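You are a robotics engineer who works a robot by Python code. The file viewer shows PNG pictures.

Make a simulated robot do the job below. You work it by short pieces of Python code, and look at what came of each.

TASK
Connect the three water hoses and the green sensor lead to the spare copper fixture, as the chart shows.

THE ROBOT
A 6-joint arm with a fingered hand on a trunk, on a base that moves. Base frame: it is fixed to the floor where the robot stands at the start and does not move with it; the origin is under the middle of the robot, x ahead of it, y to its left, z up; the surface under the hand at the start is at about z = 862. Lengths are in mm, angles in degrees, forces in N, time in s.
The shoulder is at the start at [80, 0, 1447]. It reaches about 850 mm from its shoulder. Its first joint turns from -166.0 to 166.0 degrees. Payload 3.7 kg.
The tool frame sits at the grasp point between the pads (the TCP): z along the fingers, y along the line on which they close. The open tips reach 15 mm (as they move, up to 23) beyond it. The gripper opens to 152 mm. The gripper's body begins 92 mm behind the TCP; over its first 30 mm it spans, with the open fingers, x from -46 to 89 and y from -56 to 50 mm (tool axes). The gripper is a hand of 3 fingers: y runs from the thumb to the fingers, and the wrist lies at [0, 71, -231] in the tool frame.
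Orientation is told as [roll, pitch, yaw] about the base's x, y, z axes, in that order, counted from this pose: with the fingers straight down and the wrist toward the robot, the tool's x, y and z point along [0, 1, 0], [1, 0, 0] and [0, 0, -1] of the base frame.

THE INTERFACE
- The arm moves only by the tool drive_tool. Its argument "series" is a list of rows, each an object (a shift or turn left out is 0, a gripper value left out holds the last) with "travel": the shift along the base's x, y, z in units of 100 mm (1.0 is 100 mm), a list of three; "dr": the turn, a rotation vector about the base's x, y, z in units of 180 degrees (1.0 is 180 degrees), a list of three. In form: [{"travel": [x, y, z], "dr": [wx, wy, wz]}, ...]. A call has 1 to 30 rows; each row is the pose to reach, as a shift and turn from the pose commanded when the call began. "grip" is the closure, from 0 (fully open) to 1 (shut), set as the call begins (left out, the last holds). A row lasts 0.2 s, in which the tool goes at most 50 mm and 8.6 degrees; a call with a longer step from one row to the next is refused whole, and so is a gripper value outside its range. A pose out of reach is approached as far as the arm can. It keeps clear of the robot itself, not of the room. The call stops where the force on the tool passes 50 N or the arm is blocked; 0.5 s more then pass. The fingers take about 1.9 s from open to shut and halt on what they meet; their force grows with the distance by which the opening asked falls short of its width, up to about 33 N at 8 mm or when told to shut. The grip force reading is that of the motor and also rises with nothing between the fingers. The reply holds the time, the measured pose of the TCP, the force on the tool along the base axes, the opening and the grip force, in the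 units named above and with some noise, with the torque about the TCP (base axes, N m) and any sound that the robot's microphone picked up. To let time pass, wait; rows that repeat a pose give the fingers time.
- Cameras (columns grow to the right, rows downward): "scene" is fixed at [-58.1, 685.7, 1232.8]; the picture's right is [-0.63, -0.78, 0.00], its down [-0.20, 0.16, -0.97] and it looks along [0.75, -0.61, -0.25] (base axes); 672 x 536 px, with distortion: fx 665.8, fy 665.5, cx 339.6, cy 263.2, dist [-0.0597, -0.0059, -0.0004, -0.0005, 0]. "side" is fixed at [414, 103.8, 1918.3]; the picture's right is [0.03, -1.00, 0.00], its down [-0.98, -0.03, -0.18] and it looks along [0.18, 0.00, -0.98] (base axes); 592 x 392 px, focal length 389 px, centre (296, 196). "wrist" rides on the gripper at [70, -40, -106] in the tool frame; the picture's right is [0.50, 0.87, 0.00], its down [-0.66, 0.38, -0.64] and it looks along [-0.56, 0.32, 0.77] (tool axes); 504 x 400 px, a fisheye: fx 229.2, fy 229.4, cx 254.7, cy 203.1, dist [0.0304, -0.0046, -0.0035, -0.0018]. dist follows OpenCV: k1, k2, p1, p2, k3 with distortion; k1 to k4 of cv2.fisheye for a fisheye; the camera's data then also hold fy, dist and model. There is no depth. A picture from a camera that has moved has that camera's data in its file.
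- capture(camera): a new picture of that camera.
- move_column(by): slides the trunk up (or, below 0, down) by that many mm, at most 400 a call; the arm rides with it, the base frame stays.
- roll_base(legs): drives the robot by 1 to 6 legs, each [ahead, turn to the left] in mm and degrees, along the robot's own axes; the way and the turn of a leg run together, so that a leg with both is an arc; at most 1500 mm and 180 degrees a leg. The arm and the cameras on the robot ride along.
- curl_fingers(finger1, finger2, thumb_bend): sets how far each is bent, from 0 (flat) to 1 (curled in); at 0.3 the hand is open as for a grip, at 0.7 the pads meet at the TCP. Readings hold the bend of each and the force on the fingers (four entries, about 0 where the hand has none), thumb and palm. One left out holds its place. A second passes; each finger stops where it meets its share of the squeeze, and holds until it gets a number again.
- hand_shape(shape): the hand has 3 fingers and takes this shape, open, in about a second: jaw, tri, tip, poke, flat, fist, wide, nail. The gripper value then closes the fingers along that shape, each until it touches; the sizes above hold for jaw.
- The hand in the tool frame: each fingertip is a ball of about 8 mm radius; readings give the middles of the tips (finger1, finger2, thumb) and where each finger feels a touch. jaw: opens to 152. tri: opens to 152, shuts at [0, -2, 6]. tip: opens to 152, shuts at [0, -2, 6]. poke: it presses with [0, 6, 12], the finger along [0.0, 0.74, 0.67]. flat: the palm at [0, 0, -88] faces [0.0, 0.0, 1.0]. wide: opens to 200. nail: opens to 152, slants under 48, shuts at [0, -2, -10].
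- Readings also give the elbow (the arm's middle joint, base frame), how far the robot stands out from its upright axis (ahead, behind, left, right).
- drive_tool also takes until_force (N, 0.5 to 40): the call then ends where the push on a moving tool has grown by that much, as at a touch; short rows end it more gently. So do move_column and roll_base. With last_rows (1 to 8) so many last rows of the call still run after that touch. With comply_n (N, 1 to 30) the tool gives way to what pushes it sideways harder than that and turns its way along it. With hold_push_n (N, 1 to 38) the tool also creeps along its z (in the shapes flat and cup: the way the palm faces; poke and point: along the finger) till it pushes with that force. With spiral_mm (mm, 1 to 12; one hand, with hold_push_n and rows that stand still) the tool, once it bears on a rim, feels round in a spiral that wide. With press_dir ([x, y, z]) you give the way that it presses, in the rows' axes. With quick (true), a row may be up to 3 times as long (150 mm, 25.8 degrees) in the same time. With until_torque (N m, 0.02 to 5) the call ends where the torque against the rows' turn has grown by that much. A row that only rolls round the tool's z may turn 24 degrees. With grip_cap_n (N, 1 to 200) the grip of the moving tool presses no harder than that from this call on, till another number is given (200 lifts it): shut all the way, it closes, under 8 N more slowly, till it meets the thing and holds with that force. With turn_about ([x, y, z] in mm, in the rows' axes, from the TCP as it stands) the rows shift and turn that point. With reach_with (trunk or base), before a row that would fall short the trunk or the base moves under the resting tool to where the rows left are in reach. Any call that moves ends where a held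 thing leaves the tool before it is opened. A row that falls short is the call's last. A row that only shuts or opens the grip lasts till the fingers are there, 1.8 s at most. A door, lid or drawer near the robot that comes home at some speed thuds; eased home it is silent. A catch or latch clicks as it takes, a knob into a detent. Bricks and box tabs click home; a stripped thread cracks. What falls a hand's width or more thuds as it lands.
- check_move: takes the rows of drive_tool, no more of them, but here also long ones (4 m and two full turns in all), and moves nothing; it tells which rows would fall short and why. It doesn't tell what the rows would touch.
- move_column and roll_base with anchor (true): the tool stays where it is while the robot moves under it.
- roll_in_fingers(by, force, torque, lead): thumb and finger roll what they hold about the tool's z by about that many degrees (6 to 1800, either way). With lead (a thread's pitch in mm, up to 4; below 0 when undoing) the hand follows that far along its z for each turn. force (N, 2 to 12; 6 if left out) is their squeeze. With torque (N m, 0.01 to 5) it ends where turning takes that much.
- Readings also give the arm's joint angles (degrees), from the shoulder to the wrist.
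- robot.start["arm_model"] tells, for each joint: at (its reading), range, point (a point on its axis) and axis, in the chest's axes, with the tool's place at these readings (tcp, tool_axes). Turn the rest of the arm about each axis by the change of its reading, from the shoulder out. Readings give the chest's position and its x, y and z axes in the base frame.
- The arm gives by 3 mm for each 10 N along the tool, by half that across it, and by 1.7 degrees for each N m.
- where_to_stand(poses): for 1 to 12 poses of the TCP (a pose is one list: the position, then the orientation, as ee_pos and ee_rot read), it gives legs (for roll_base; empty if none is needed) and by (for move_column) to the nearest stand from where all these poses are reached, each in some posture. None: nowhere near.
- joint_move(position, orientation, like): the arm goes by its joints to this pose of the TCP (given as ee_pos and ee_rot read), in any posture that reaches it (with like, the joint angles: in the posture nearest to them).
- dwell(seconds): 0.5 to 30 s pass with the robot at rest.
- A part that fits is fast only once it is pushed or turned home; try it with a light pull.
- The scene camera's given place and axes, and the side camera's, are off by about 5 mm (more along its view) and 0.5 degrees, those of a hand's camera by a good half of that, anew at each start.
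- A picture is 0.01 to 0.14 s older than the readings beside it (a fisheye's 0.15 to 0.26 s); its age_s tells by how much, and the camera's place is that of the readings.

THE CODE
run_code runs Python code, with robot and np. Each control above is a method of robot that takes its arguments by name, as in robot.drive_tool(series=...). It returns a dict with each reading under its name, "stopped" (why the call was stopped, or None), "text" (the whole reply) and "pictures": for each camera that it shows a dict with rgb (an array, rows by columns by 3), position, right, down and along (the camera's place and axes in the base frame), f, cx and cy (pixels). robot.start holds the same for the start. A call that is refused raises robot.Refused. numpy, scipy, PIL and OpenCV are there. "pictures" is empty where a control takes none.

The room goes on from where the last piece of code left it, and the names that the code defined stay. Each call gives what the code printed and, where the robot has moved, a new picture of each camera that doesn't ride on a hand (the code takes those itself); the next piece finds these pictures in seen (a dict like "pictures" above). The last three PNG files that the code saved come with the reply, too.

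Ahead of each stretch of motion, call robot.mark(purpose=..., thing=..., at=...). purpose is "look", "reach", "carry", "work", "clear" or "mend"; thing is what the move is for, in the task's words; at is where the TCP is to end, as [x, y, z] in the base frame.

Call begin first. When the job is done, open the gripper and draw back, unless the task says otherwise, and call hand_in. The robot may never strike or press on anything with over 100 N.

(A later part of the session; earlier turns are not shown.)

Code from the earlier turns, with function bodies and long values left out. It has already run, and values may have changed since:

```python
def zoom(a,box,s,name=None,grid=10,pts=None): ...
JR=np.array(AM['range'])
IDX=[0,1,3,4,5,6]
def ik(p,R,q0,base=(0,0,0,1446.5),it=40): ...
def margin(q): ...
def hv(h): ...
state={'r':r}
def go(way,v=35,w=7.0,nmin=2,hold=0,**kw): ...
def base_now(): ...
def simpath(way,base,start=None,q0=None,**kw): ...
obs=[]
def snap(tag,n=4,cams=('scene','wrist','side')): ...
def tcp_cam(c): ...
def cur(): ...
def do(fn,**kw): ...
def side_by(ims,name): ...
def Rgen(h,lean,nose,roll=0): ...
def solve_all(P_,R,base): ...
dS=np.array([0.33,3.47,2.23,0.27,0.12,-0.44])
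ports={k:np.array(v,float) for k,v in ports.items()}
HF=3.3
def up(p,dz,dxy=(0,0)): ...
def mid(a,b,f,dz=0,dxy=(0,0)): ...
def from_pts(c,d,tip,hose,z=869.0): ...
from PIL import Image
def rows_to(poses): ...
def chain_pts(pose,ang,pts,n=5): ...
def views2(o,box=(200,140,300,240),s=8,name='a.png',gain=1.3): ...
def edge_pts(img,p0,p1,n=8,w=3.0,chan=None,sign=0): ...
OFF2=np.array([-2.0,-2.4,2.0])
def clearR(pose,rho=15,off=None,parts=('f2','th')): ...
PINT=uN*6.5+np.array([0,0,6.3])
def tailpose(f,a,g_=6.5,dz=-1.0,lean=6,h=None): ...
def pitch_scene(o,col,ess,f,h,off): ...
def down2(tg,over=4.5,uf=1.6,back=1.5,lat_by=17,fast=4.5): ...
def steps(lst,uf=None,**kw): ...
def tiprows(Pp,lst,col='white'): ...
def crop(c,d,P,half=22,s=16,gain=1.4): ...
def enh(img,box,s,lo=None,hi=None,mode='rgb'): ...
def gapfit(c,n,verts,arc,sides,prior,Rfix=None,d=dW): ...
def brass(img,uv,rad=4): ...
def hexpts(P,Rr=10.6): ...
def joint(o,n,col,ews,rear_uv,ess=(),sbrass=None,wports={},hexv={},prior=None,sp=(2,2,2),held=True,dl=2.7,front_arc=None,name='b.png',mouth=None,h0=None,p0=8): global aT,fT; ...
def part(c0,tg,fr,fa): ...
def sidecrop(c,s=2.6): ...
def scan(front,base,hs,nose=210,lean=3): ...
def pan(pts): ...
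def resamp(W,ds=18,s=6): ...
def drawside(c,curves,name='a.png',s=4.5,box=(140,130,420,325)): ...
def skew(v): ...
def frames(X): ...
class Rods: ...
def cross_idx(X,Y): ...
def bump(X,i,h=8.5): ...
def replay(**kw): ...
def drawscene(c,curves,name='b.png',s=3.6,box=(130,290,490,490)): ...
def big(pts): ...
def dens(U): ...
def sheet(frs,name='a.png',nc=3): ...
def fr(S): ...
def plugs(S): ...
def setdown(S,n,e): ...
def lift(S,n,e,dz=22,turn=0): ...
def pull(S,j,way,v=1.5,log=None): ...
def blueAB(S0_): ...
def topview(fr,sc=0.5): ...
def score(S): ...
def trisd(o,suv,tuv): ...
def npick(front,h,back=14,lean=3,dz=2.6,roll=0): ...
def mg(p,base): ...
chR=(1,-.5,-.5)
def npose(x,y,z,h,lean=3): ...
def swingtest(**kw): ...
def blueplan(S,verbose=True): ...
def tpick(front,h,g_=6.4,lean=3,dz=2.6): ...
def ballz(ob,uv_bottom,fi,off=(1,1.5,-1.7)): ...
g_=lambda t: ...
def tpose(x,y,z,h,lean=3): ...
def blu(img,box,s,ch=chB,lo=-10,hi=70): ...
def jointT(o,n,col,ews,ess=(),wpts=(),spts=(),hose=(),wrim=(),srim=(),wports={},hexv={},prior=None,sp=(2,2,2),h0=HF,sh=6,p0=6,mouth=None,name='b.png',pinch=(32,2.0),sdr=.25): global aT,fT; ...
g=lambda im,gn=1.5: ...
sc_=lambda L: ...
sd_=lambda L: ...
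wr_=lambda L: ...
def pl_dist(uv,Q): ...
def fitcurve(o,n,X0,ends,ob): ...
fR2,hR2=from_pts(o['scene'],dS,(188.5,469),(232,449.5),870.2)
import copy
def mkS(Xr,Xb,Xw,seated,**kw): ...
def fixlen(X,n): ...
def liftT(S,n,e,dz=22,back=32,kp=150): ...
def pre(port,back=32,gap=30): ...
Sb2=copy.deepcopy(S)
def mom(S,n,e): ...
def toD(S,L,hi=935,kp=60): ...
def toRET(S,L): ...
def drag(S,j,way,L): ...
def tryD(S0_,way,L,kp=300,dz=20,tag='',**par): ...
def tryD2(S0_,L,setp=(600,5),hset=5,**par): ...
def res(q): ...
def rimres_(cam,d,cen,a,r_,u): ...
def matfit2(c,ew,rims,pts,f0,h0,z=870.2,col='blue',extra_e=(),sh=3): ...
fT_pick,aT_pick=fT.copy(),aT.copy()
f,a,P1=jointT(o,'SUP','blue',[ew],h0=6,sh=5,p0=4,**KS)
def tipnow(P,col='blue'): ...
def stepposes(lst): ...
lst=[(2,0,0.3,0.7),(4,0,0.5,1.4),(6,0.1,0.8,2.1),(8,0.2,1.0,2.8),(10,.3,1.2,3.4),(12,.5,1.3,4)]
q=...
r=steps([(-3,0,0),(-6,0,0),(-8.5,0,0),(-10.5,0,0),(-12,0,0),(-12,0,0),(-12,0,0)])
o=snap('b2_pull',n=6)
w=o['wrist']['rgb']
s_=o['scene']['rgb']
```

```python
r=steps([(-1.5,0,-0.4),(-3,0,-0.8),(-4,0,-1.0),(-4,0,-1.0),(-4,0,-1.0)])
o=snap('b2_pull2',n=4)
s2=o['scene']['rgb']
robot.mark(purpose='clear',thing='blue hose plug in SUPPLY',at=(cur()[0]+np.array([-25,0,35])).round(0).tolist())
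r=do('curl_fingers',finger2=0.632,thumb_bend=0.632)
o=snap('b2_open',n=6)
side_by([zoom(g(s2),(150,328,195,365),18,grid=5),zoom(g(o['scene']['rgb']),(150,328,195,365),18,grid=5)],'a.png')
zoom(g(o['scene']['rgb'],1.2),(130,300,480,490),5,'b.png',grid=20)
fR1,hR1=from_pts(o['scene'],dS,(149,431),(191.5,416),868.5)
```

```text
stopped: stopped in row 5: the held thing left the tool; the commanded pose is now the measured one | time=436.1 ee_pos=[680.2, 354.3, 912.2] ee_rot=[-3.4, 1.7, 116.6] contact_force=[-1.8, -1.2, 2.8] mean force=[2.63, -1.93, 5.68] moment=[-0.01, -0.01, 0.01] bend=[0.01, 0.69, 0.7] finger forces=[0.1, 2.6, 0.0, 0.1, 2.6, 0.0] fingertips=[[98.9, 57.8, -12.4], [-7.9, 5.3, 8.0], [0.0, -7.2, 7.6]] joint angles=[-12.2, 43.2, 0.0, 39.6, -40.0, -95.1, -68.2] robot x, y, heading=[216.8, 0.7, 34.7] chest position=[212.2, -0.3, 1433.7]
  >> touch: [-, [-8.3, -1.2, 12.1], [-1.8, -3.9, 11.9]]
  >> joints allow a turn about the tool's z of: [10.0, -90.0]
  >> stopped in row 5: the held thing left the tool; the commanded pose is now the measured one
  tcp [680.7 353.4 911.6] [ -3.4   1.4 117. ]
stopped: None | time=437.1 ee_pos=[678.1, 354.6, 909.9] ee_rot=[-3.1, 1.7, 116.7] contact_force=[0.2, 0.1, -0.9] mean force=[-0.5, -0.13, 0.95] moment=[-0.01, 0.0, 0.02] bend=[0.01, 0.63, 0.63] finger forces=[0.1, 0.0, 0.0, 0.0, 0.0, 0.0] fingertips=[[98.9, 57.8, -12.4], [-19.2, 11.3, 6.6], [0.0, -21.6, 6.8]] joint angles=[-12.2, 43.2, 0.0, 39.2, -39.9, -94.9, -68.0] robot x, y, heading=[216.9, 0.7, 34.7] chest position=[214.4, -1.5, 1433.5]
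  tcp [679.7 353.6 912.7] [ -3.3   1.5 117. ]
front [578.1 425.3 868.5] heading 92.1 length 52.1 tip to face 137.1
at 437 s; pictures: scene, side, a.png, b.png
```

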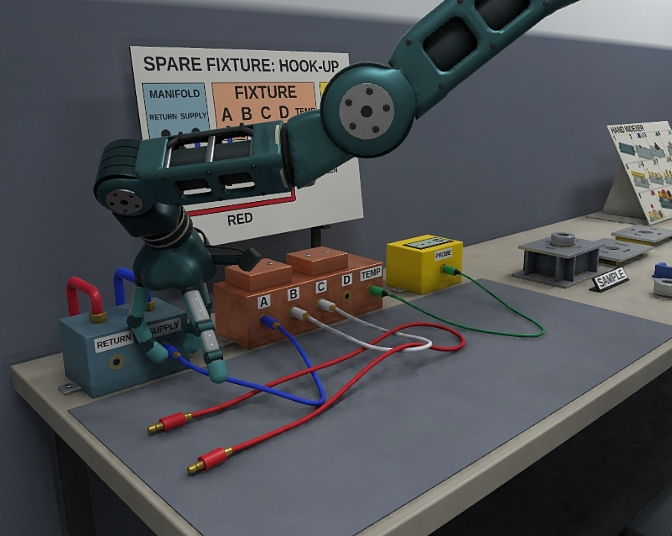

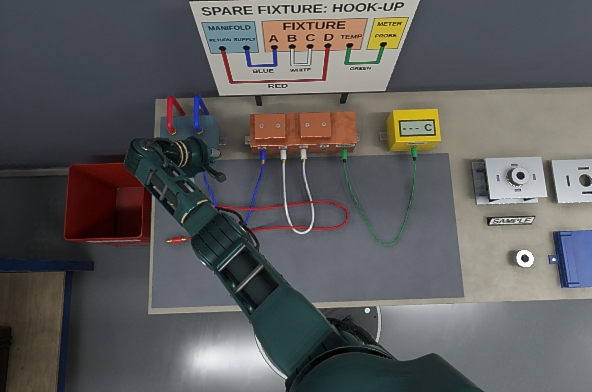

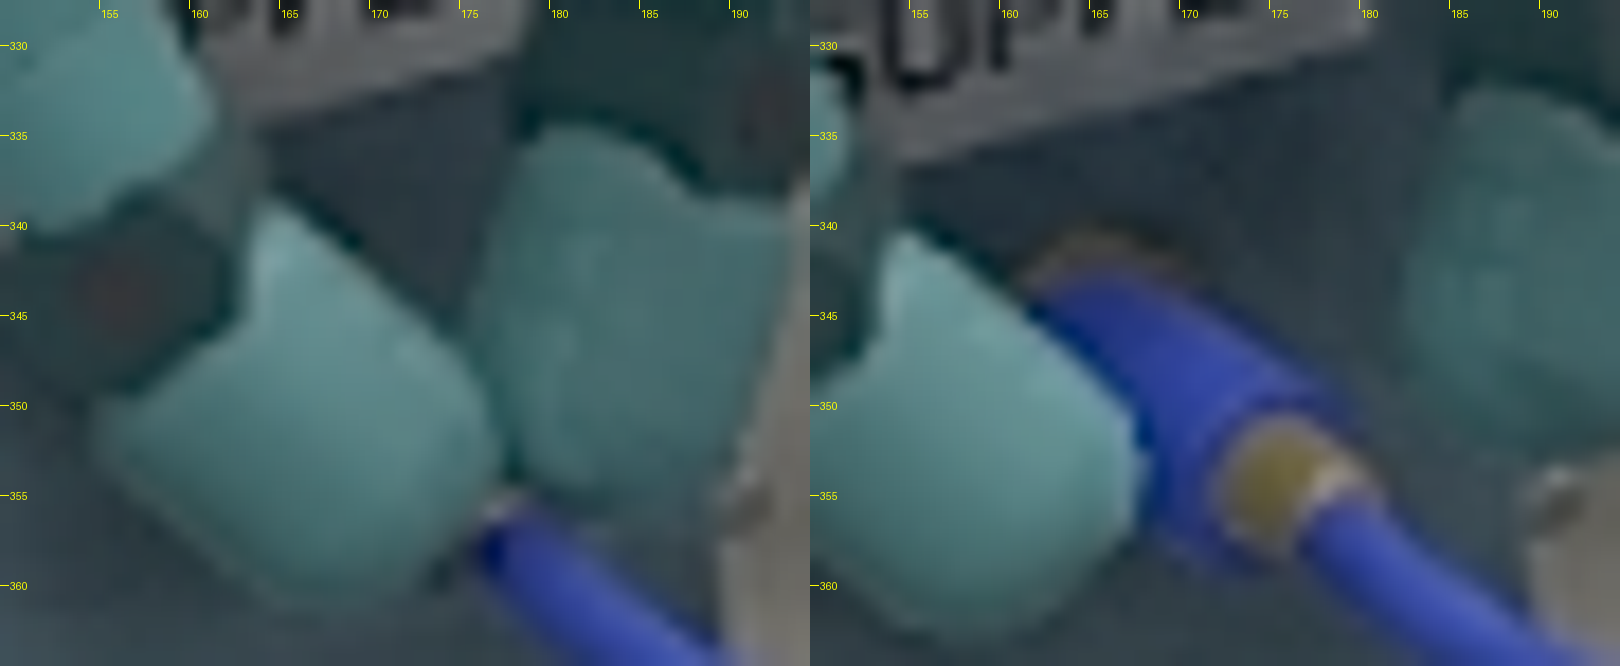

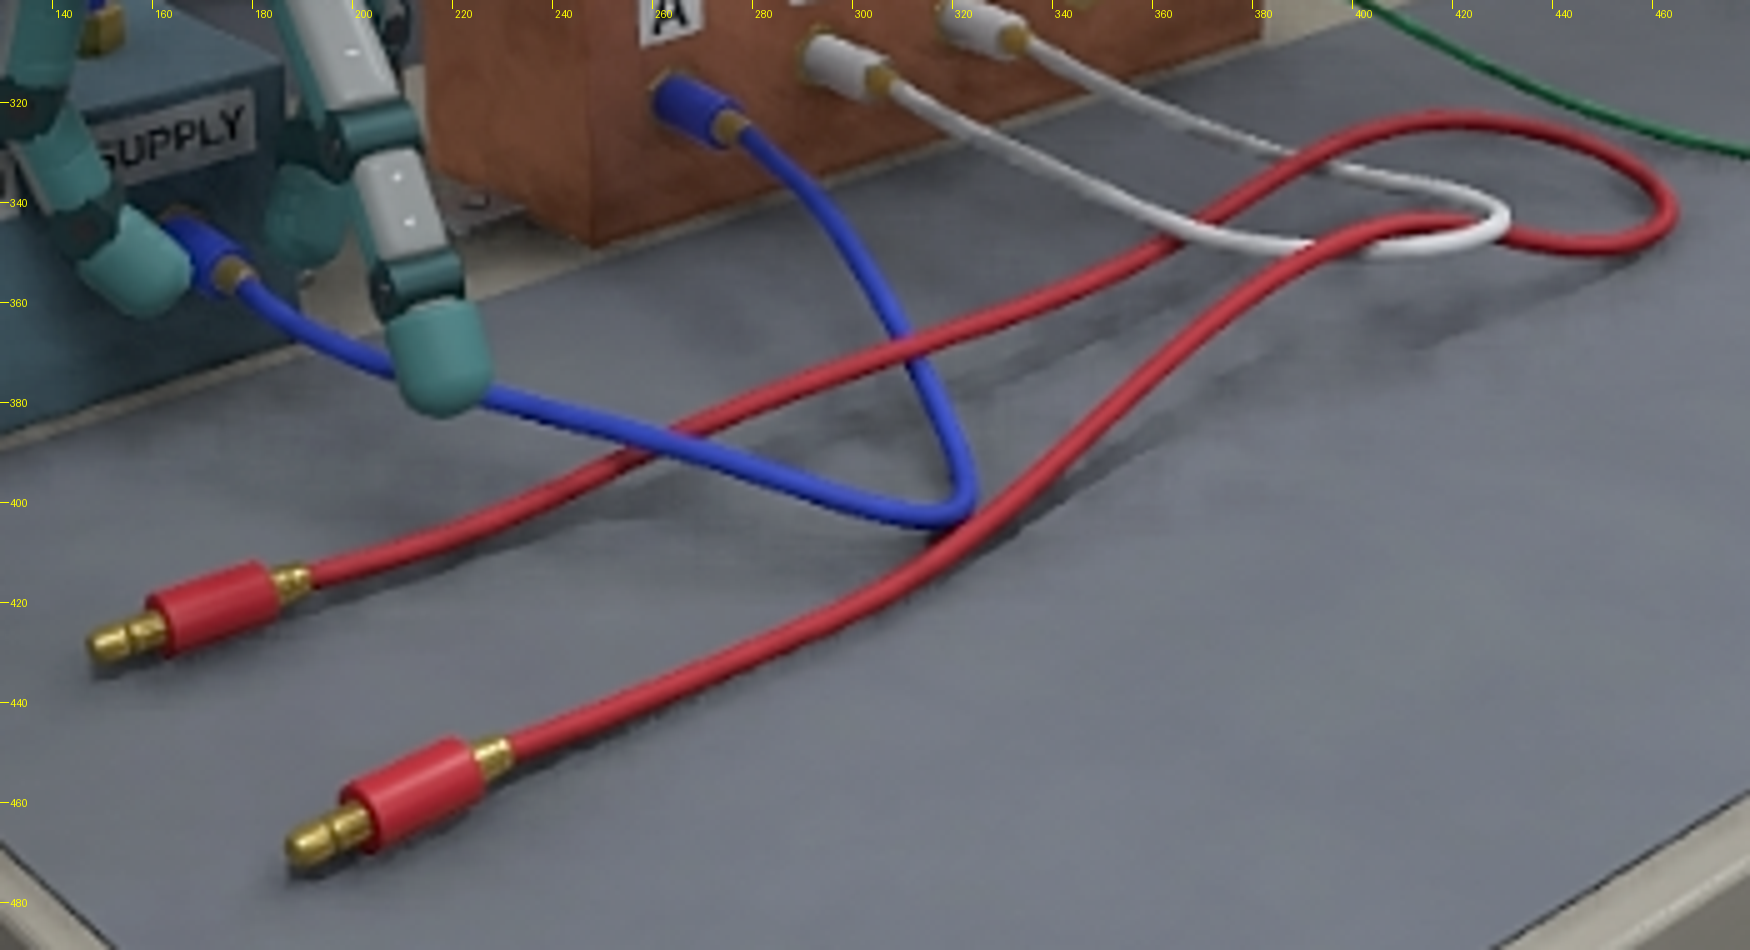

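```python
fR1,hR1=from_pts(o['scene'],dS,(147.6,429.5),(191.3,415),868.8)
PR=ports['RET']+np.array([-1,-1.5,1.8])
def posesR(lean=3):
    return [tpick(fR1+OFF2*[0,0,1],90),tpose(*(PR-hv(HF)*62),-3,lean),tpose(*(PR-hv(HF)*45),-3,lean-2),tpose(*(PR-hv(HF)*22),-3,lean),tpick(fR2,94)]
for b in [(213,-1,34.5),(213,45,34.5),(213,60,40),(224,40,60),(218,50,50),(213,80,34.5),(230,12,34.5)]:
    for z in (1430,1390,1350,1320):
        print(b,z,[mg(p,(*b,z)) for p in posesR()])
Image.fromarray(o['side']['rgb'][200:392,180:420]).resize((1200,960),Image.BICUBIC).save('a.png')
print(JR)
```

```text
front [581.1 425.  868.8] heading 90.2 length 52.8 tip to face 133.6
(213, -1, 34.5) 1430 ['16(5)', 'far', 'far', 'far', '25(5)']
(213, -1, 34.5) 1390 ['14(5)', 'far', 'far', 'far', '22(5)']
(213, -1, 34.5) 1350 ['12(5)', '6(4)', '11(4)', 'far', '19(5)']
(213, -1, 34.5) 1320 ['11(5)', '1(4)', '5(4)', '11(4)', '17(5)']
(213, 45, 34.5) 1430 ['10(5)', '15(4)', 'far', 'far', '20(5)']
(213, 45, 34.5) 1390 ['9(5)', '7(4)', '11(4)', '16(4)', '17(5)']
(213, 45, 34.5) 1350 ['7(5)', '1(4)', '4(4)', '8(4)', '15(5)']
(213, 45, 34.5) 1320 ['6(5)', '-2(4)', '0(4)', '3(4)', '13(5)']
(213, 60, 40) 1430 ['7(5)', '14(4)', '18(4)', 'far', '17(5)']
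(213, 60, 40) 1390 ['5(5)', '7(4)', '10(4)', '14(4)', '14(5)']
(213, 60, 40) 1350 ['4(5)', '1(4)', '3(4)', '7(4)', '12(5)']
(213, 60, 40) 1320 ['4(5)', '-2(4)', '0(4)', '3(4)', '11(5)']
(224, 40, 60) 1430 ['6(5)', '16(4)', '21(4)', 'far', '15(5)']
(224, 40, 60) 1390 ['5(5)', '8(4)', '12(4)', '17(4)', '13(5)']
(224, 40, 60) 1350 ['4(5)', '2(4)', '5(4)', '9(4)', '11(5)']
(224, 40, 60) 1320 ['3(5)', '-1(4)', '1(4)', '5(4)', '10(5)']
(218, 50, 50) 1430 ['6(5)', '15(4)', '19(4)', 'far', '16(5)']
(218, 50, 50) 1390 ['5(5)', '7(4)', '10(4)', '15(4)', '14(5)']
(218, 50, 50) 1350 ['4(5)', '1(4)', '4(4)', '8(4)', '12(5)']
(218, 50, 50) 1320 ['3(5)', '-2(4)', '0(4)', '4(4)', '10(5)']
(213, 80, 34.5) 1430 ['5(5)', '12(4)', '15(4)', '20(4)', '16(5)']
(213, 80, 34.5) 1390 ['4(5)', '5(4)', '8(4)', '12(4)', '13(5)']
(213, 80, 34.5) 1350 ['3(5)', '0(4)', '2(4)', '5(4)', '11(5)']
(213, 80, 34.5) 1320 ['3(5)', '-3(4)', '-2(4)', '1(4)', '10(5)']
(230, 12, 34.5) 1430 ['17(5)', 'far', 'far', 'far', '26(5)']
(230, 12, 34.5) 1390 ['14(5)', '8(4)', '13(4)', 'far', '23(5)']
(230, 12, 34.5) 1350 ['13(5)', '1(4)', '4(4)', '9(4)', '20(5)']
(230, 12, 34.5) 1320 ['11(5)', '-2(4)', '0(4)', '4(4)', '18(5)']
[[-164.  164.]
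 [ -66.  124.]
 [   0.    0.]
 [   2.  147.]
 [-164.  164.]
 [-115.   55.]
 [-172.  172.]]
at 437 s; pictures: a.png
```

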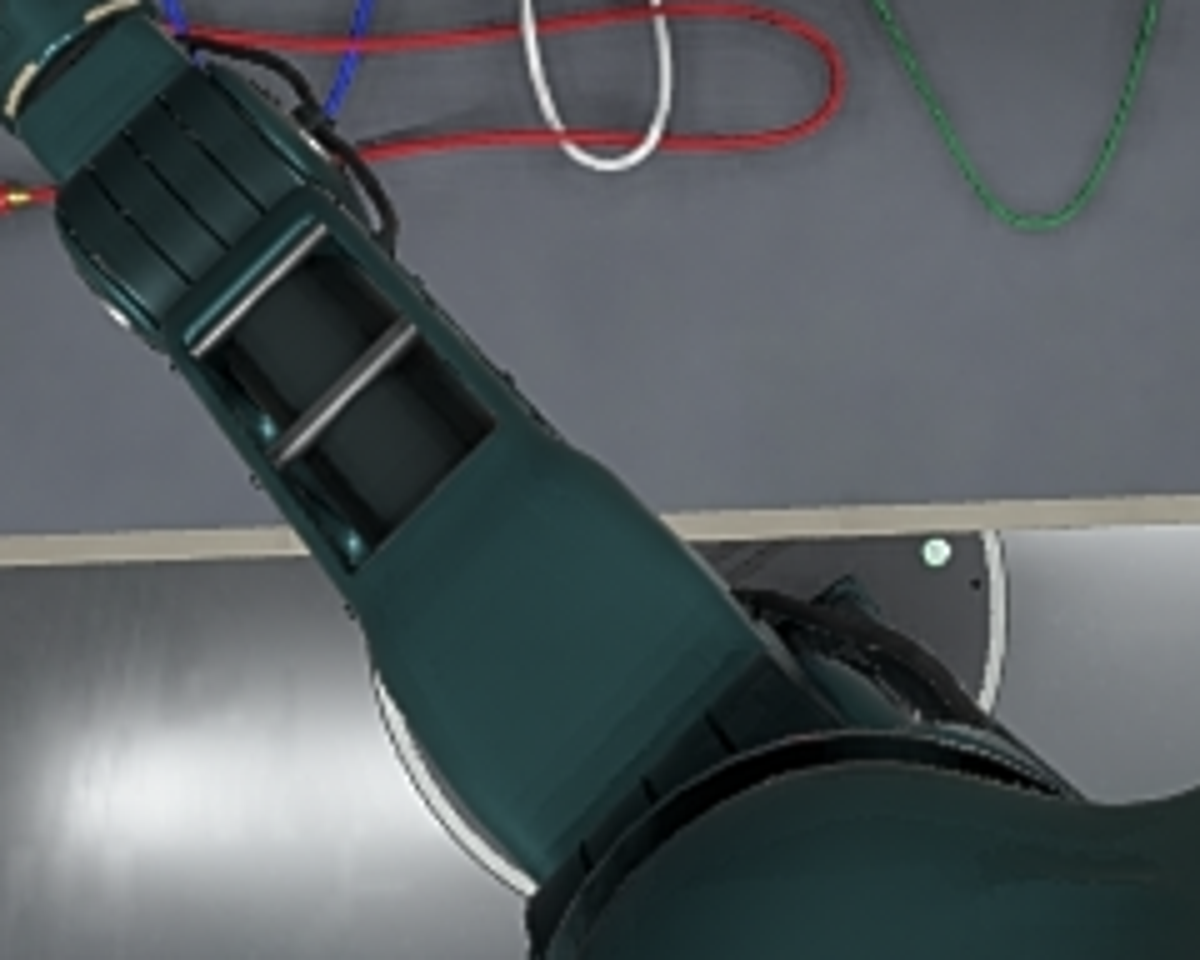

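```python
def tposeR(p,h,lean=3,roll=0):
    R=Rgen(h,lean,210,roll); return (np.array(p,float)-R@PINT,R)
def mq(p,b):
    s=solve_all(p[0],p[1],b)
    if not s: return 'far'
    q=s[0]; return 'e%d w%d r%d'%(q[2],margin(q)[4],margin(q)[5])
for roll in (0,8,14,20,26):
    for z in (1433,1400,1370):
        b=(213,-1,34.5,z)
        print(roll,z,[mq(tposeR(PR-hv(HF)*d_,-3,l_,roll),b) for d_,l_ in((62,3),(45,1),(22,1),(22,4))], tposeR(PR,-3,0,roll)[1]@np.array([0,0,-1.]))
```

```text
0 1433 ['far', 'far', 'far', 'far'] [0. 0. 1.]
0 1400 ['far', 'far', 'far', 'far'] [0. 0. 1.]
0 1370 ['e39 w10 r104', 'far', 'far', 'far'] [0. 0. 1.]
8 1433 ['e38 w22 r110', 'far', 'far', 'far'] [-0.  -0.1  1. ]
8 1400 ['e49 w14 r105', 'e40 w19 r105', 'far', 'far'] [-0.  -0.1  1. ]
8 1370 ['e57 w9 r101', 'e49 w12 r101', 'e38 w18 r102', 'e42 w17 r103'] [-0.  -0.1  1. ]
14 1433 ['e51 w22 r107', 'e42 w25 r107', 'far', 'e34 w31 r110'] [-0.  -0.2  1. ]
14 1400 ['e60 w15 r103', 'e52 w18 r102', 'e43 w23 r103', 'e46 w22 r105'] [-0.  -0.2  1. ]
14 1370 ['e66 w9 r100', 'e59 w12 r99', 'e51 w17 r100', 'e54 w16 r101'] [-0.  -0.2  1. ]
20 1433 ['e60 w23 r106', 'e53 w26 r105', 'e43 w31 r105', 'e47 w30 r107'] [-0.  -0.3  0.9]
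20 1400 ['e67 w17 r103', 'e61 w19 r101', 'e53 w23 r101', 'e56 w23 r103'] [-0.  -0.3  0.9]
20 1370 ['e73 w11 r100', 'e67 w13 r99', 'e60 w17 r98', 'e63 w17 r100'] [-0.  -0.3  0.9]
26 1433 ['e66 w26 r106', 'e60 w28 r103', 'e52 w32 r103', 'e55 w32 r106'] [-0.  -0.4  0.9]
26 1400 ['e73 w19 r103', 'e68 w21 r101', 'e61 w25 r100', 'e63 w25 r103'] [-0.  -0.4  0.9]
26 1370 ['e79 w14 r101', 'e73 w16 r99', 'e67 w19 r98', 'e69 w19 r100'] [-0.  -0.4  0.9]
at 437 s; pictures: none, as the robot has not moved
```

```python
fR=np.array([579.7,424.6,870.2]); hR=90.5
tg=tpick(fR,hR,g_=6.4,lean=1); hov=(tg[0]+[0,0,10]-4*hv(hR)-1.5*hv(hR+90),tg[1])
c0=cur(); w0=(c0[0]+np.array([-12,0,20]),c0[1]); w1=mid(w0,hov,.5,dz=18); w2=up(hov,14,dxy=(4,-1))
way=[w0,w1,w2,hov]
print(simpath(way,base_now(),v=25,w=7.5)[0])
robot.mark(purpose='reach',thing='first plug of the red hose',at=hov[0].round(0).tolist())
r=go(way,v=25,w=7.5)
o=snap('r1_low',n=6)
side_by([zoom(g(o['wrist']['rgb'],1.3),(170,130,300,240),8,grid=10),zoom(g(o['scene']['rgb'],1.3),(135,380,225,450),9,grid=10)],'a.png')
```

```text
[14, 13, 15, 17, 20, 23, 27, 30, 33, 37, 39, 33, 26, 20, 14, 15]
stopped: None | time=440.7 ee_pos=[582.0, 384.3, 883.8] ee_rot=[-0.6, 0.6, -149.9] contact_force=[0.3, 0.8, 0.4] moment=[0.02, 0.03, 0.0] bend=[0.01, 0.63, 0.63] finger forces=[0.0, 0.0, 0.0, 0.0, 0.0, 0.0] fingertips=[[98.9, 57.8, -12.4], [-18.0, 11.0, 5.7], [0.0, -21.6, 6.8]] joint angles=[-16.9, 14.8, 0.0, 83.6, -15.1, -60.4, -155.6] robot x, y, heading=[216.8, 0.7, 34.7] chest position=[214.5, -1.5, 1433.5]
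  >> joints allow a turn about the tool's z of: [140.0, -10.0]
  tcp [582.1 382.4 886. ] [  -0.8    0.5 -149.6]
at 441 s; pictures: scene, side, a.png
```

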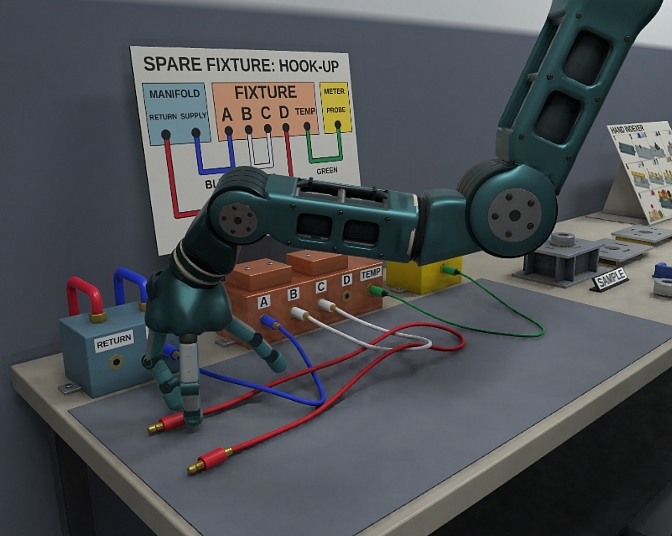

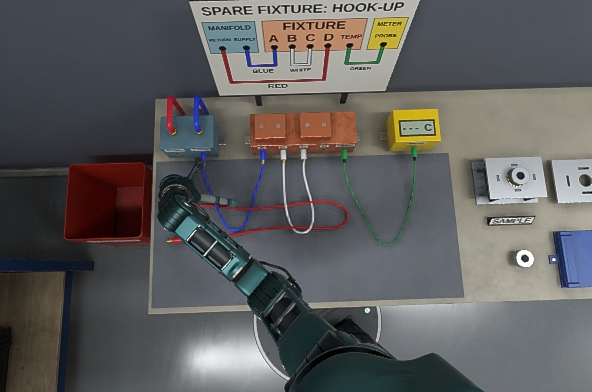

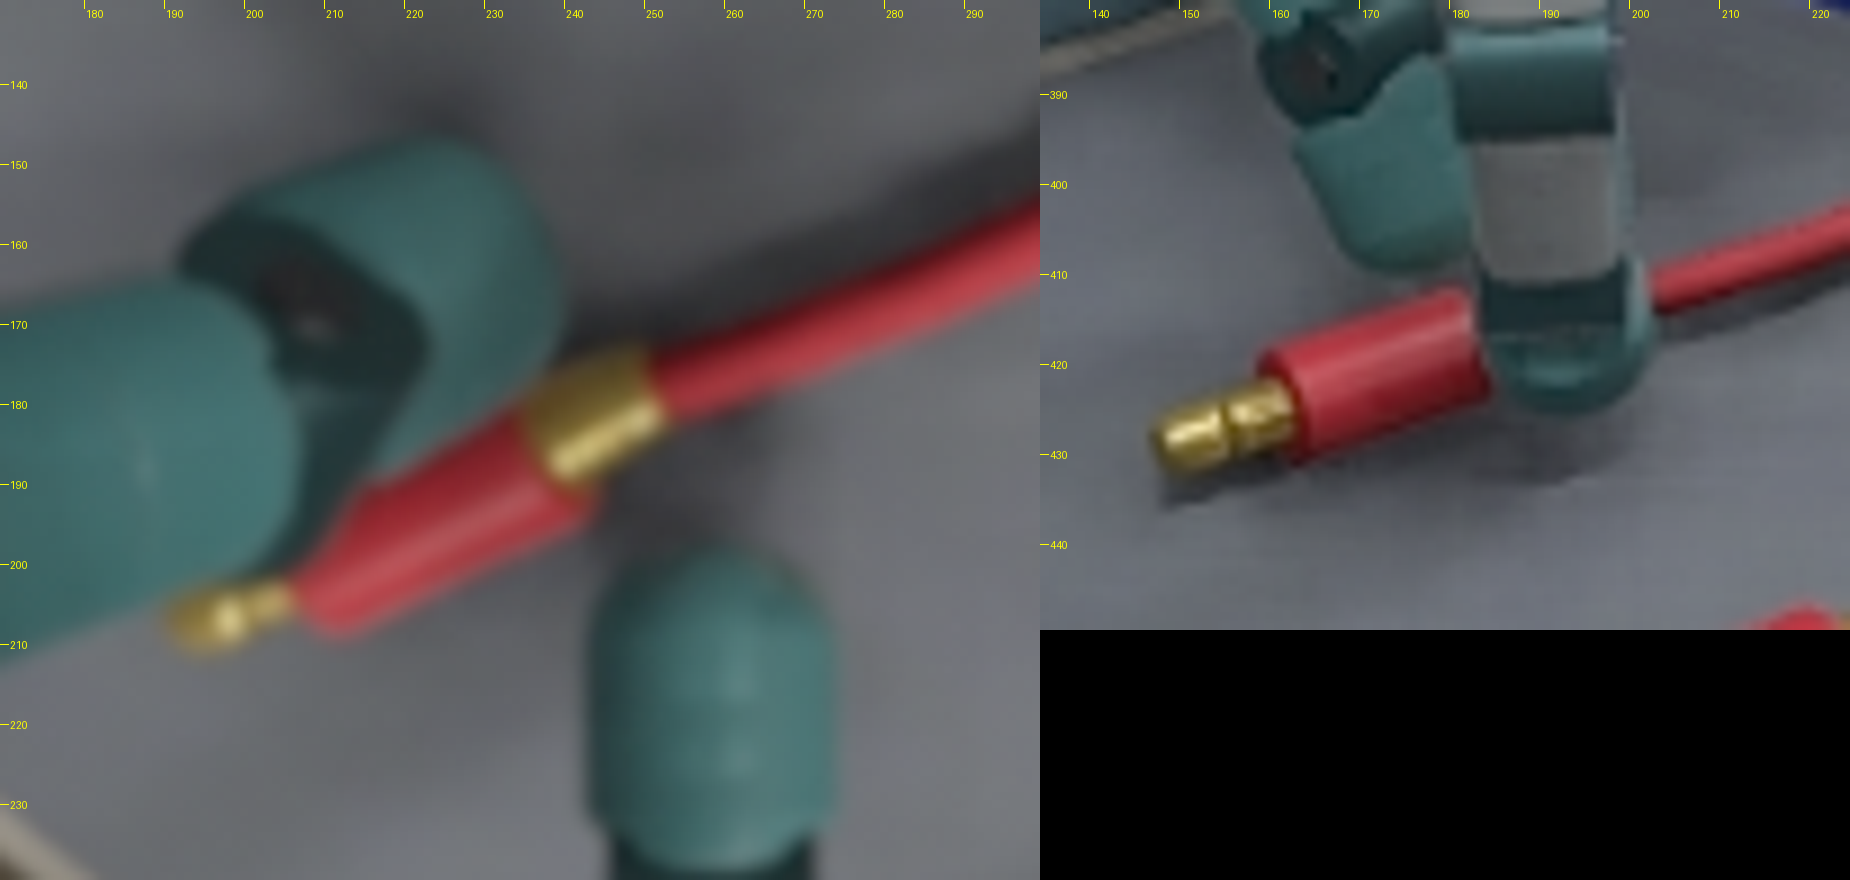

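```python
c=o['wrist']; w=c['rgb']
ew=edge_pts(w,(216,207.5),(240,196),8,2.5,chR); print(ew.round(1))
f,h=matfit2(c,ew,[(0,7.5,(206.3,205),.6),(0,7.5,(211,209.3),.6),(25.5,7.5,(244.3,191),.7),(-16,3.2,(190,207),.8)],[(35.5,(250.6,177.6),.7),(25.5,(237,184.5),1.0)],fR,hR,col='red')
x=[x for x in obs if x['tag']=='b2_closedR2'][-1]; P_,R_=tcp_cam(x['wrist']); print('good pick: pinch z',(P_+R_@PINT)[2], 'plug in tool',fT_pick)
tg=tpick(f,h,g_=6.4,lean=1); print(tg[0],cur()[0],(tg[0]+tg[1]@PINT)[2], tg[1].T@(f-tg[0]))
```

```text
[[215.9 207.3]
 [219.3 205.7]
 [222.8 204. ]
 [226.2 202.3]
 [229.6 200.7]
 [233.  199. ]
 [236.5 197.5]
 [240.  195.9]]
front [582.9 423.3 870.2] heading 91.5 rms 0.64
good pick: pinch z 872.580716083603 plug in tool [-31.6 -19.7   9.8]
[583.9 384.8 879. ] [582.1 382.4 886. ] 872.8000000000001 [-33.2 -19.2   9.5]
at 441 s; pictures: b.png
```

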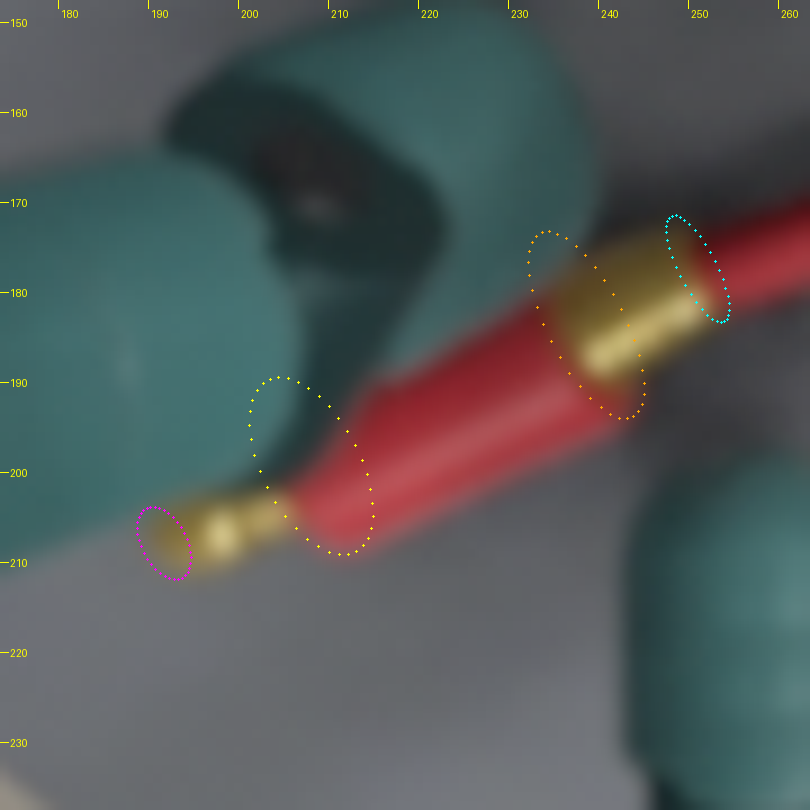

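```python
fR,hR=f,91.2
tg=tpick(fR,hR,g_=6.3,lean=1); tg=(tg[0]+[-0.4,-0.4,0],tg[1])
robot.mark(purpose='reach',thing='ferrule of the first red plug',at=tg[0].round(0).tolist())
r=down2(tg,back=0.5,lat_by=3)
o=snap('r1_down',n=4)
side_by([zoom(g(o['wrist']['rgb'],1.3),(170,130,300,240),8,grid=10),zoom(g(o['scene']['rgb'],1.3),(135,380,225,450),9,grid=10)],'a.png')
```

```text
stopped: None | time=443.3 ee_pos=[581.7, 384.3, 877.2] ee_rot=[-0.6, 0.7, -149.1] contact_force=[-0.5, -0.5, 0.1] moment=[-0.01, 0.02, -0.02] bend=[0.01, 0.63, 0.63] finger forces=[0.1, 0.1, 0.0, 0.0, 0.0, 0.1] fingertips=[[98.9, 57.8, -12.4], [-19.2, 11.0, 5.9], [0.0, -21.6, 6.8]] joint angles=[-16.8, 14.8, 0.0, 81.9, -14.8, -58.6, -156.0] robot x, y, heading=[216.8, 0.7, 34.7] chest position=[214.3, -1.7, 1433.5]
  >> joints allow a turn about the tool's z of: [130.0, -10.0]
  >> a touch in row 9; it went on from row 10
  tcp [582.7 382.2 877.8] [  -0.8    0.5 -148.7]
at 443 s; pictures: scene, side, a.png
```

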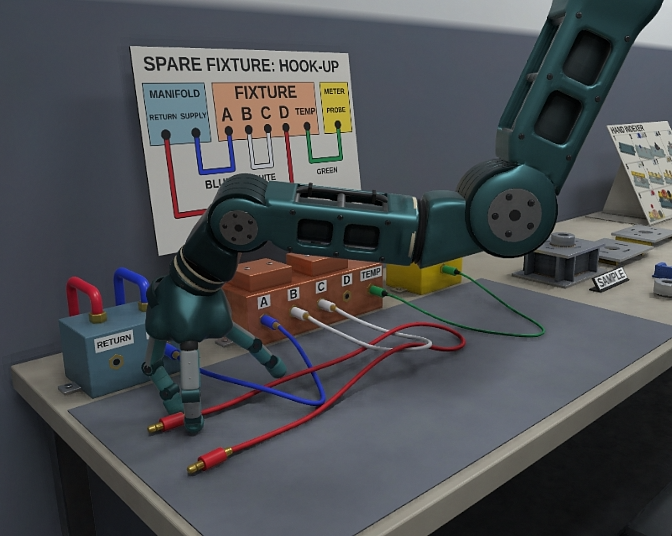

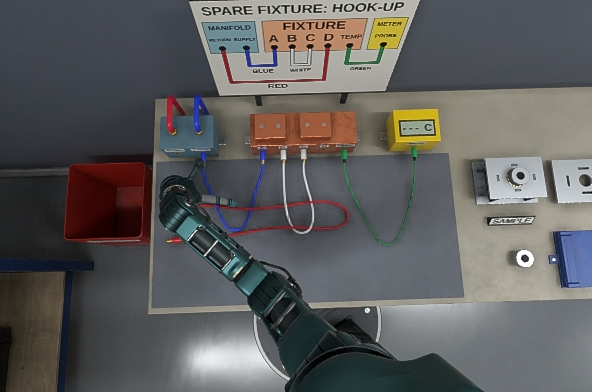

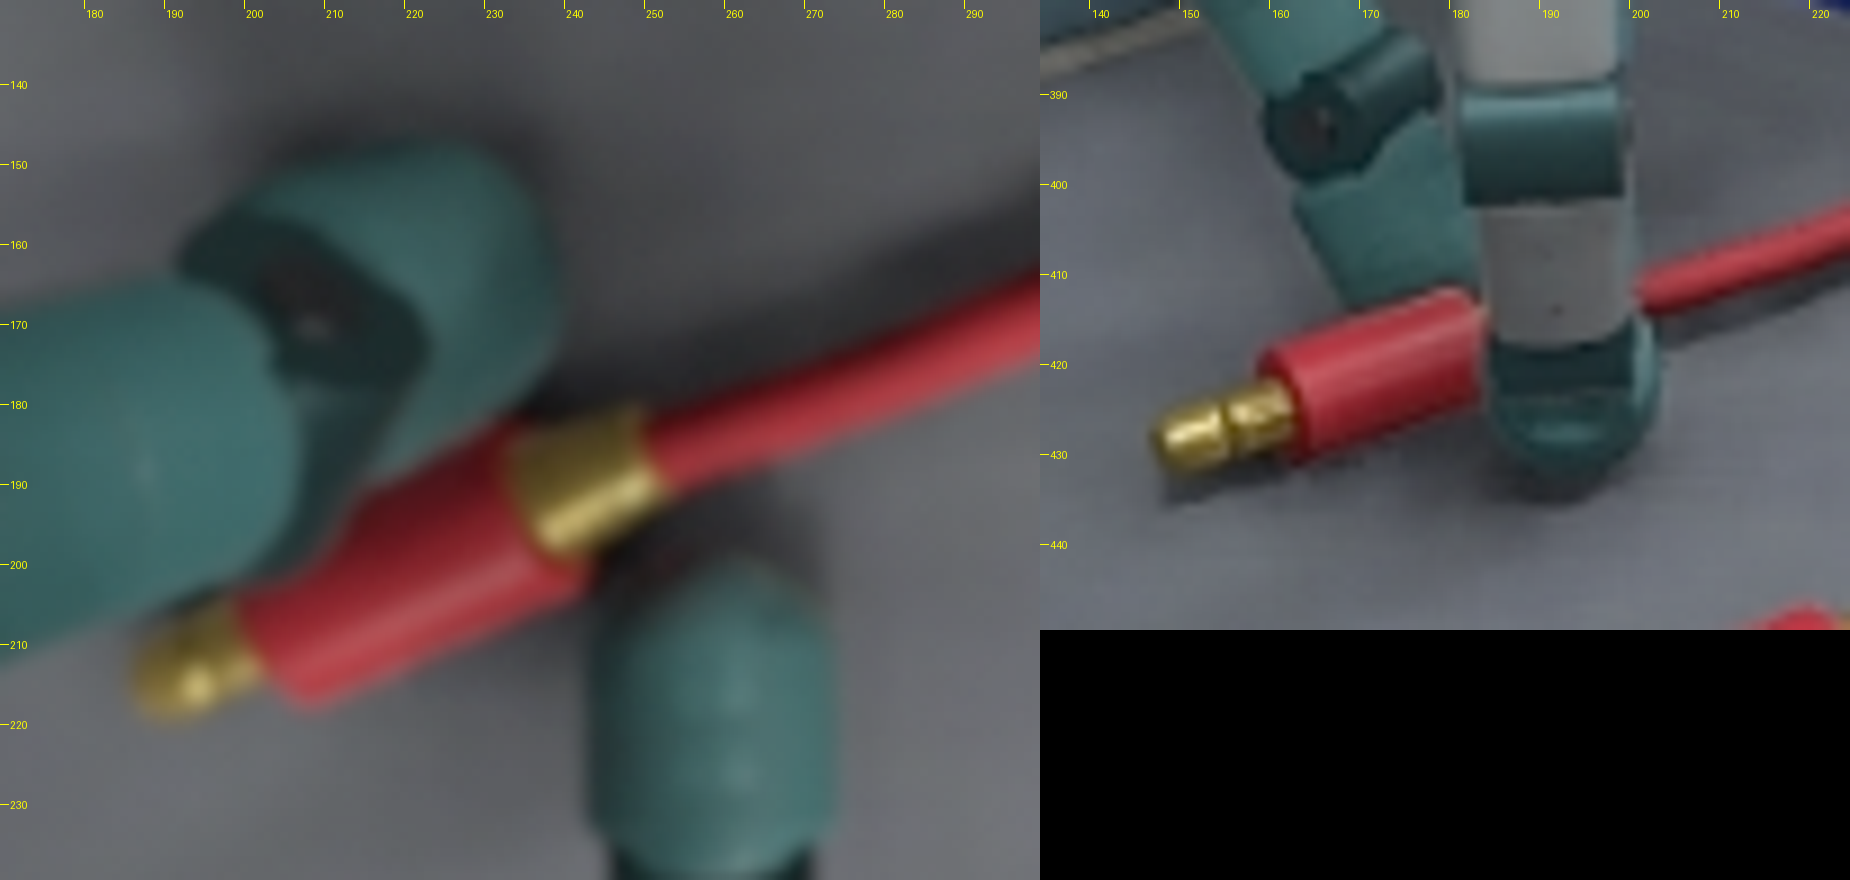

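```python
r=do('drive_tool',series=[{'travel':[0.002,0.012,0.003]},{'travel':[0.004,0.024,0.004]},{'travel':[0.004,0.024,0.004]}])
P_,R_=cur(); print('plug in tool',R_.T@(fR-P_))
o=snap('r1_down2',n=4)
ok=abs((R_.T@(fR-P_))@np.array([-.866,-.5,0])-38.0)<1.6; print(ok,(R_.T@(fR-P_))@np.array([-.866,-.5,0]))
if ok:
    r=do('curl_fingers',finger2=0.697,thumb_bend=0.697)
    o2=snap('r1_closed',n=6)
    side_by([zoom(g(o['wrist']['rgb'],1.3),(180,150,290,230),8,grid=10),zoom(g(o2['wrist']['rgb'],1.3),(180,150,290,230),8,grid=10)],'a.png'); o=o2
else: side_by([zoom(g(o['wrist']['rgb'],1.3),(180,150,290,230),8,grid=10)],'a.png')
```

```text
stopped: None | time=444.0 ee_pos=[581.9, 387.3, 879.7] ee_rot=[-0.6, 0.7, -149.1] contact_force=[-0.6, -0.3, 0.4] moment=[0.0, 0.04, 0.0] bend=[0.01, 0.63, 0.63] finger forces=[0.1, 0.0, 0.0, 0.0, 0.0, 0.1] fingertips=[[98.9, 57.8, -12.4], [-19.2, 11.0, 5.9], [0.0, -21.6, 6.8]] joint angles=[-17.0, 15.2, 0.0, 81.5, -14.9, -58.6, -155.9] robot x, y, heading=[216.8, 0.7, 34.7] chest position=[214.5, -1.5, 1433.5]
  >> joints allow a turn about the tool's z of: [130.0, -10.0]
  tcp [582.8 385.6 878.3] [  -0.6    0.4 -148.8]
plug in tool [-32.1 -19.6   8.5]
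True 37.55339168855336
stopped: None | time=445.2 ee_pos=[583.6, 386.5, 878.2] ee_rot=[-0.7, 0.7, -149.1] contact_force=[-1.2, 0.5, 0.5] mean force=[-0.25, 0.27, 0.34] moment=[0.04, 0.01, 0.02] bend=[0.01, 0.68, 0.69] finger forces=[0.0, 6.7, 0.1, 0.0, 6.2, 0.0] fingertips=[[98.9, 57.8, -12.4], [-9.8, 5.5, 7.2], [0.2, -11.0, 6.5]] joint angles=[-17.0, 15.2, 0.0, 81.5, -14.9, -58.6, -155.9] robot x, y, heading=[216.8, 0.7, 34.7] chest position=[214.3, -1.6, 1433.5]
  >> touch: [-, [-8.2, 0.0, 9.0], [-2.9, -7.5, 8.9]]
  tcp [582.7 386.  878.8] [  -0.7    0.4 -148.8]
at 445 s; pictures: scene, side, a.png
```

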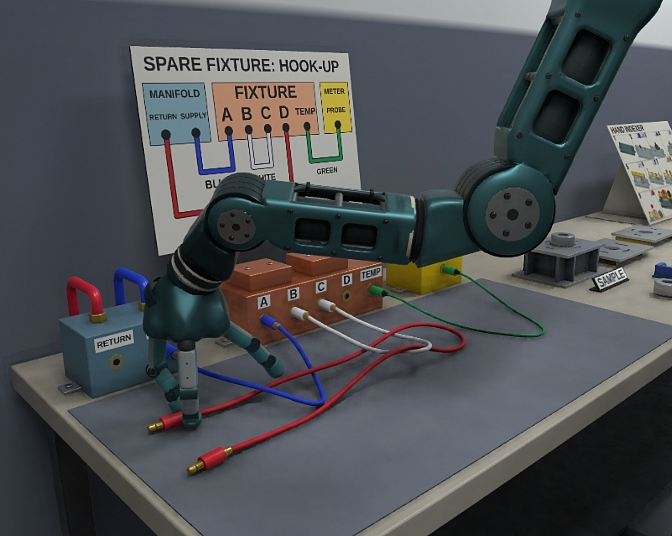

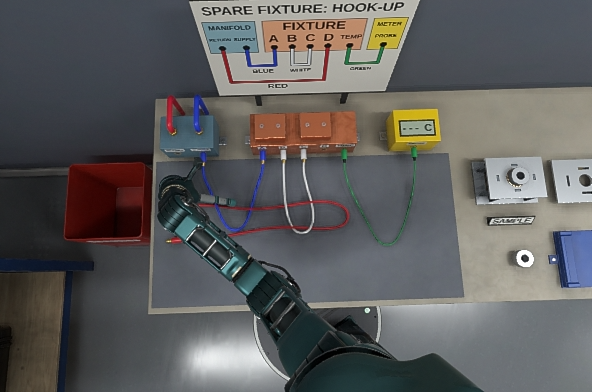

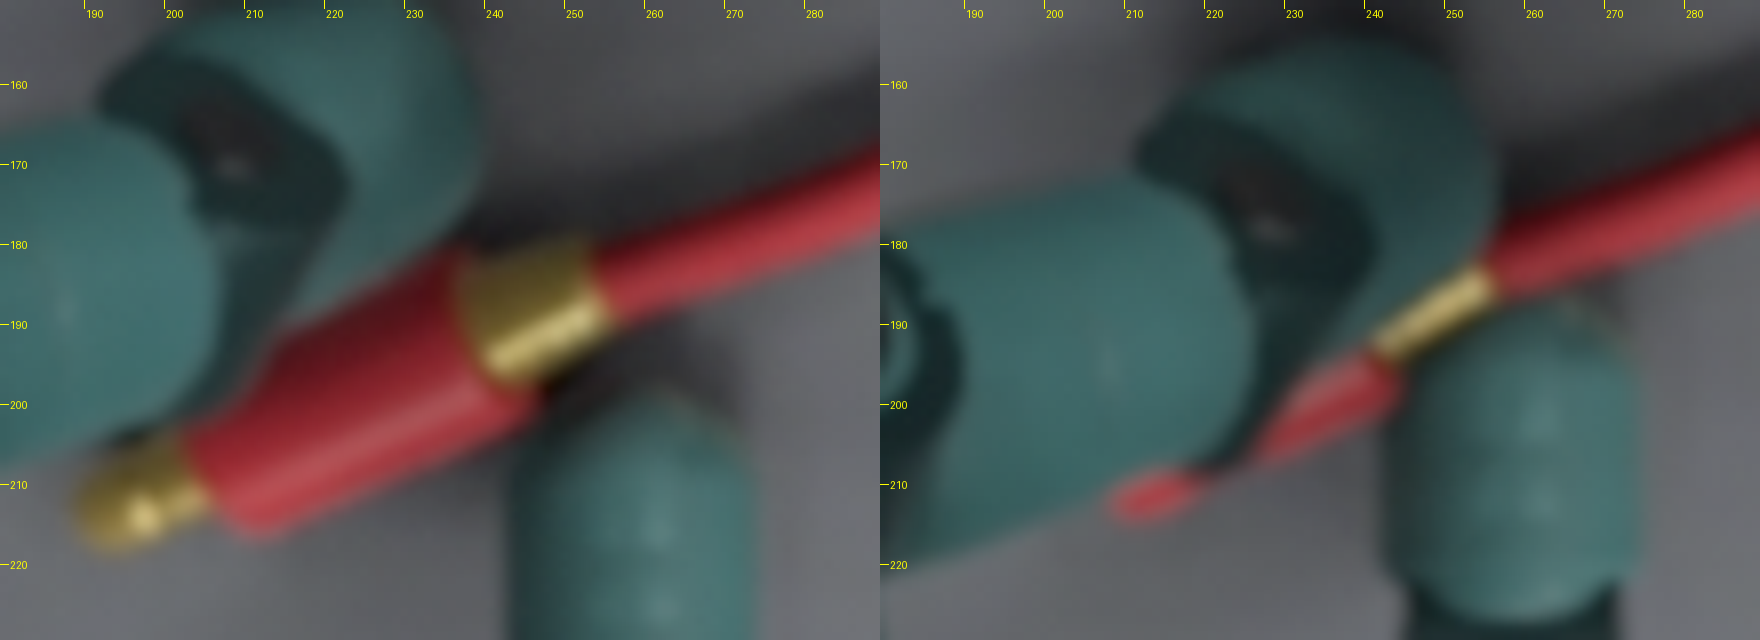

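```python
L=[]
for tag,way in (('direct',[((592,400,892),68),((620,412,897),32),(pre('RET'),HF)]),('wide',[((595,425,892),80),((625,455,897),52),((650,445,899),20),(pre('RET'),HF)]),('late turn',[((600,410,892),80),((640,440,897),55),((660,440,899),30),(pre('RET')-[6,0,0],10),(pre('RET'),HF)])):
    S=copy.deepcopy(Sb2); c=liftT(S,'red',0,dz=16); print(tag); l=[]; S.move('red',0,way+[(pre('RET',gap=14),HF)],log=l); L.append(fr(S))
sheet(L,'a.png',3)
for roll in (16,20):
    p=tposeR(PR-hv(HF)*30,-3,2,roll); th=chain_pts(p,-90,[(19,6),(30.5,-10.5),(47.5,-38),(39,-92)],12)
    A=ports['SUP']+[-1,-1.1,1.7]; d=[np.linalg.norm((X-A)-np.clip((X-A)@hv(HF),-36,0)*hv(HF)) for X in th]; print(roll,'thumb to blue plug',round(min(d)-17,1), clearR(p,rho=8))
```

```text
direct
  at [592. 400. 892.] h 68: Myaw -11 (max 19) twist 0 F 0.10 (max 0.24) pitch 3
  at [620. 412. 897.] h 32: Myaw -32 (max 40) twist -0 F 0.34 (max 0.49) pitch 4
  at [654. 418. 899.] h 3: Myaw -40 (max 50) twist -1 F 0.30 (max 0.65) pitch 4
  at [670. 419. 899.] h 3: Myaw -37 (max 41) twist -1 F 0.27 (max 0.38) pitch 4
wide
  at [595. 425. 892.] h 80: Myaw -3 (max 6) twist -0 F 0.29 (max 0.63) pitch 3
  at [625. 455. 897.] h 52: Myaw -18 (max 26) twist -0 F 0.24 (max 0.91) pitch 3
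  at [650. 445. 899.] h 20: Myaw -35 (max 42) twist -0 F 0.32 (max 0.37) pitch 3
  at [654. 418. 899.] h 3: Myaw -33 (max 41) twist -1 F 0.16 (max 0.19) pitch 4
  at [670. 419. 899.] h 3: Myaw -34 (max 36) twist -1 F 0.20 (max 0.26) pitch 4
late turn
  at [600. 410. 892.] h 80: Myaw -2 (max 5) twist 0 F 0.18 (max 0.43) pitch 3
  at [640. 440. 897.] h 55: Myaw -14 (max 21) twist -0 F 0.22 (max 0.87) pitch 3
  at [660. 440. 899.] h 30: Myaw -27 (max 36) twist -0 F 0.27 (max 0.41) pitch 3
  at [648. 418. 899.] h 10: Myaw -32 (max 37) twist -1 F 0.16 (max 0.16) pitch 4
  at [654. 418. 899.] h 3: Myaw -38 (max 47) twist -1 F 0.24 (max 0.31) pitch 4
  at [670. 419. 899.] h 3: Myaw -36 (max 40) twist -1 F 0.25 (max 0.35) pitch 4
16 thumb to blue plug 15.7 {'f2': 6.1, 'th': 10.9}
20 thumb to blue plug 12.3 {'f2': 6.8, 'th': 11.1}
at 445 s; pictures: a.png
```

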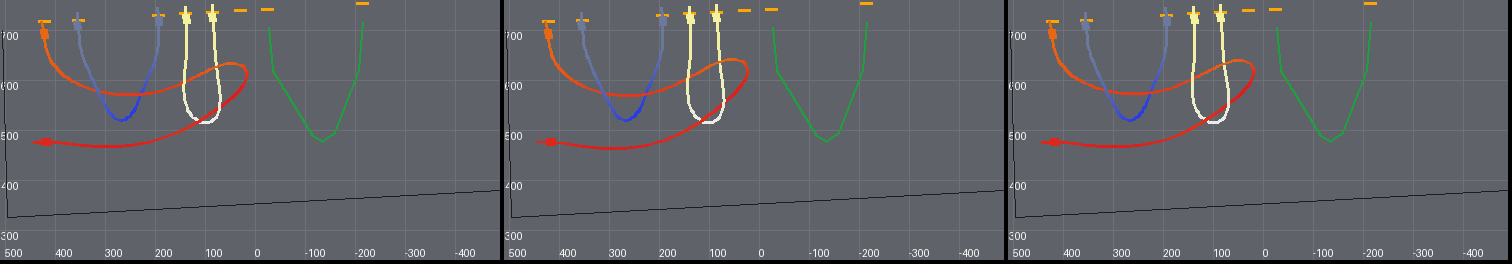

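```python
robot.mark(purpose='carry',thing='red hose plug to RETURN',at=tposeR(PR-hv(HF)*62,-2,3,19)[0].round(0).tolist())
r=do('curl_fingers',finger2=0.701,thumb_bend=0.701)
c0=cur()
way=[up(c0,10),tposeR((590,410,892),86,2,2),tposeR((606,440,897),70,3,6),tposeR((630,454,900),48,3,11),tposeR((646,444,901),24,3,16)]
print(simpath(way+[tposeR(PR-hv(HF)*62,-2,3,19),tposeR(PR-hv(HF)*22,-2,1,19)],base_now(),v=14,w=5)[0])
r=go(way,v=14,w=5)
o=snap('r1_swing',n=6)
views2(o,box=(160,150,280,250),s=8)
```

```text
stopped: None | time=446.5 ee_pos=[583.8, 386.0, 878.6] ee_rot=[-0.7, 0.7, -149.1] contact_force=[0.3, -0.3, 1.0] mean force=[-0.13, 0.29, 2.1] moment=[0.04, -0.01, -0.01] bend=[0.01, 0.67, 0.7] finger forces=[0.0, 4.2, 0.0, 0.0, 5.1, 0.0] fingertips=[[98.9, 57.8, -12.4], [-11.0, 6.6, 7.3], [-0.3, -10.0, 7.5]] joint angles=[-17.0, 15.2, 0.0, 81.6, -14.9, -58.7, -155.9] robot x, y, heading=[216.8, 0.7, 34.7] chest position=[214.3, -2.0, 1433.5]
  >> touch: [-, [-8.0, 0.8, 8.9], [-3.7, -6.9, 9.2]]
  tcp [582.9 384.9 878.9] [  -0.6    0.5 -148.8]
[14, 17, 20, 25, 30, 35, 40, 45, 46, 45, 44, 43, 41, 40, 38, 36, 34, 31, 29, 27, 25, 23, 24, 26, 28, 31]
stopped: None | time=450.4 ee_pos=[640.1, 441.6, 906.7] ee_rot=[-11.0, -12.1, 144.4] contact_force=[0.6, -0.8, -0.3] moment=[0.01, -0.04, 0.04] bend=[0.01, 0.69, 0.7] finger forces=[0.0, 7.2, 0.1, 0.0, 7.7, 0.0] fingertips=[[98.9, 57.8, -12.4], [-9.1, 5.7, 5.8], [-0.3, -10.0, 7.5]] joint angles=[-15.4, 35.9, 0.0, 54.3, -27.7, -79.6, -87.0] robot x, y, heading=[216.8, 0.7, 34.7] chest position=[214.5, -1.7, 1433.5]
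  >> touch: [-, [-9.4, -0.3, 8.6], [-2.1, -5.5, 10.1]]
  >> joints allow a turn about the tool's z of: [30.0, -70.0]
  tcp [640.  439.6 906.7] [-11.1 -12.2 144.8]
at 450 s; pictures: scene, side, a.png
```

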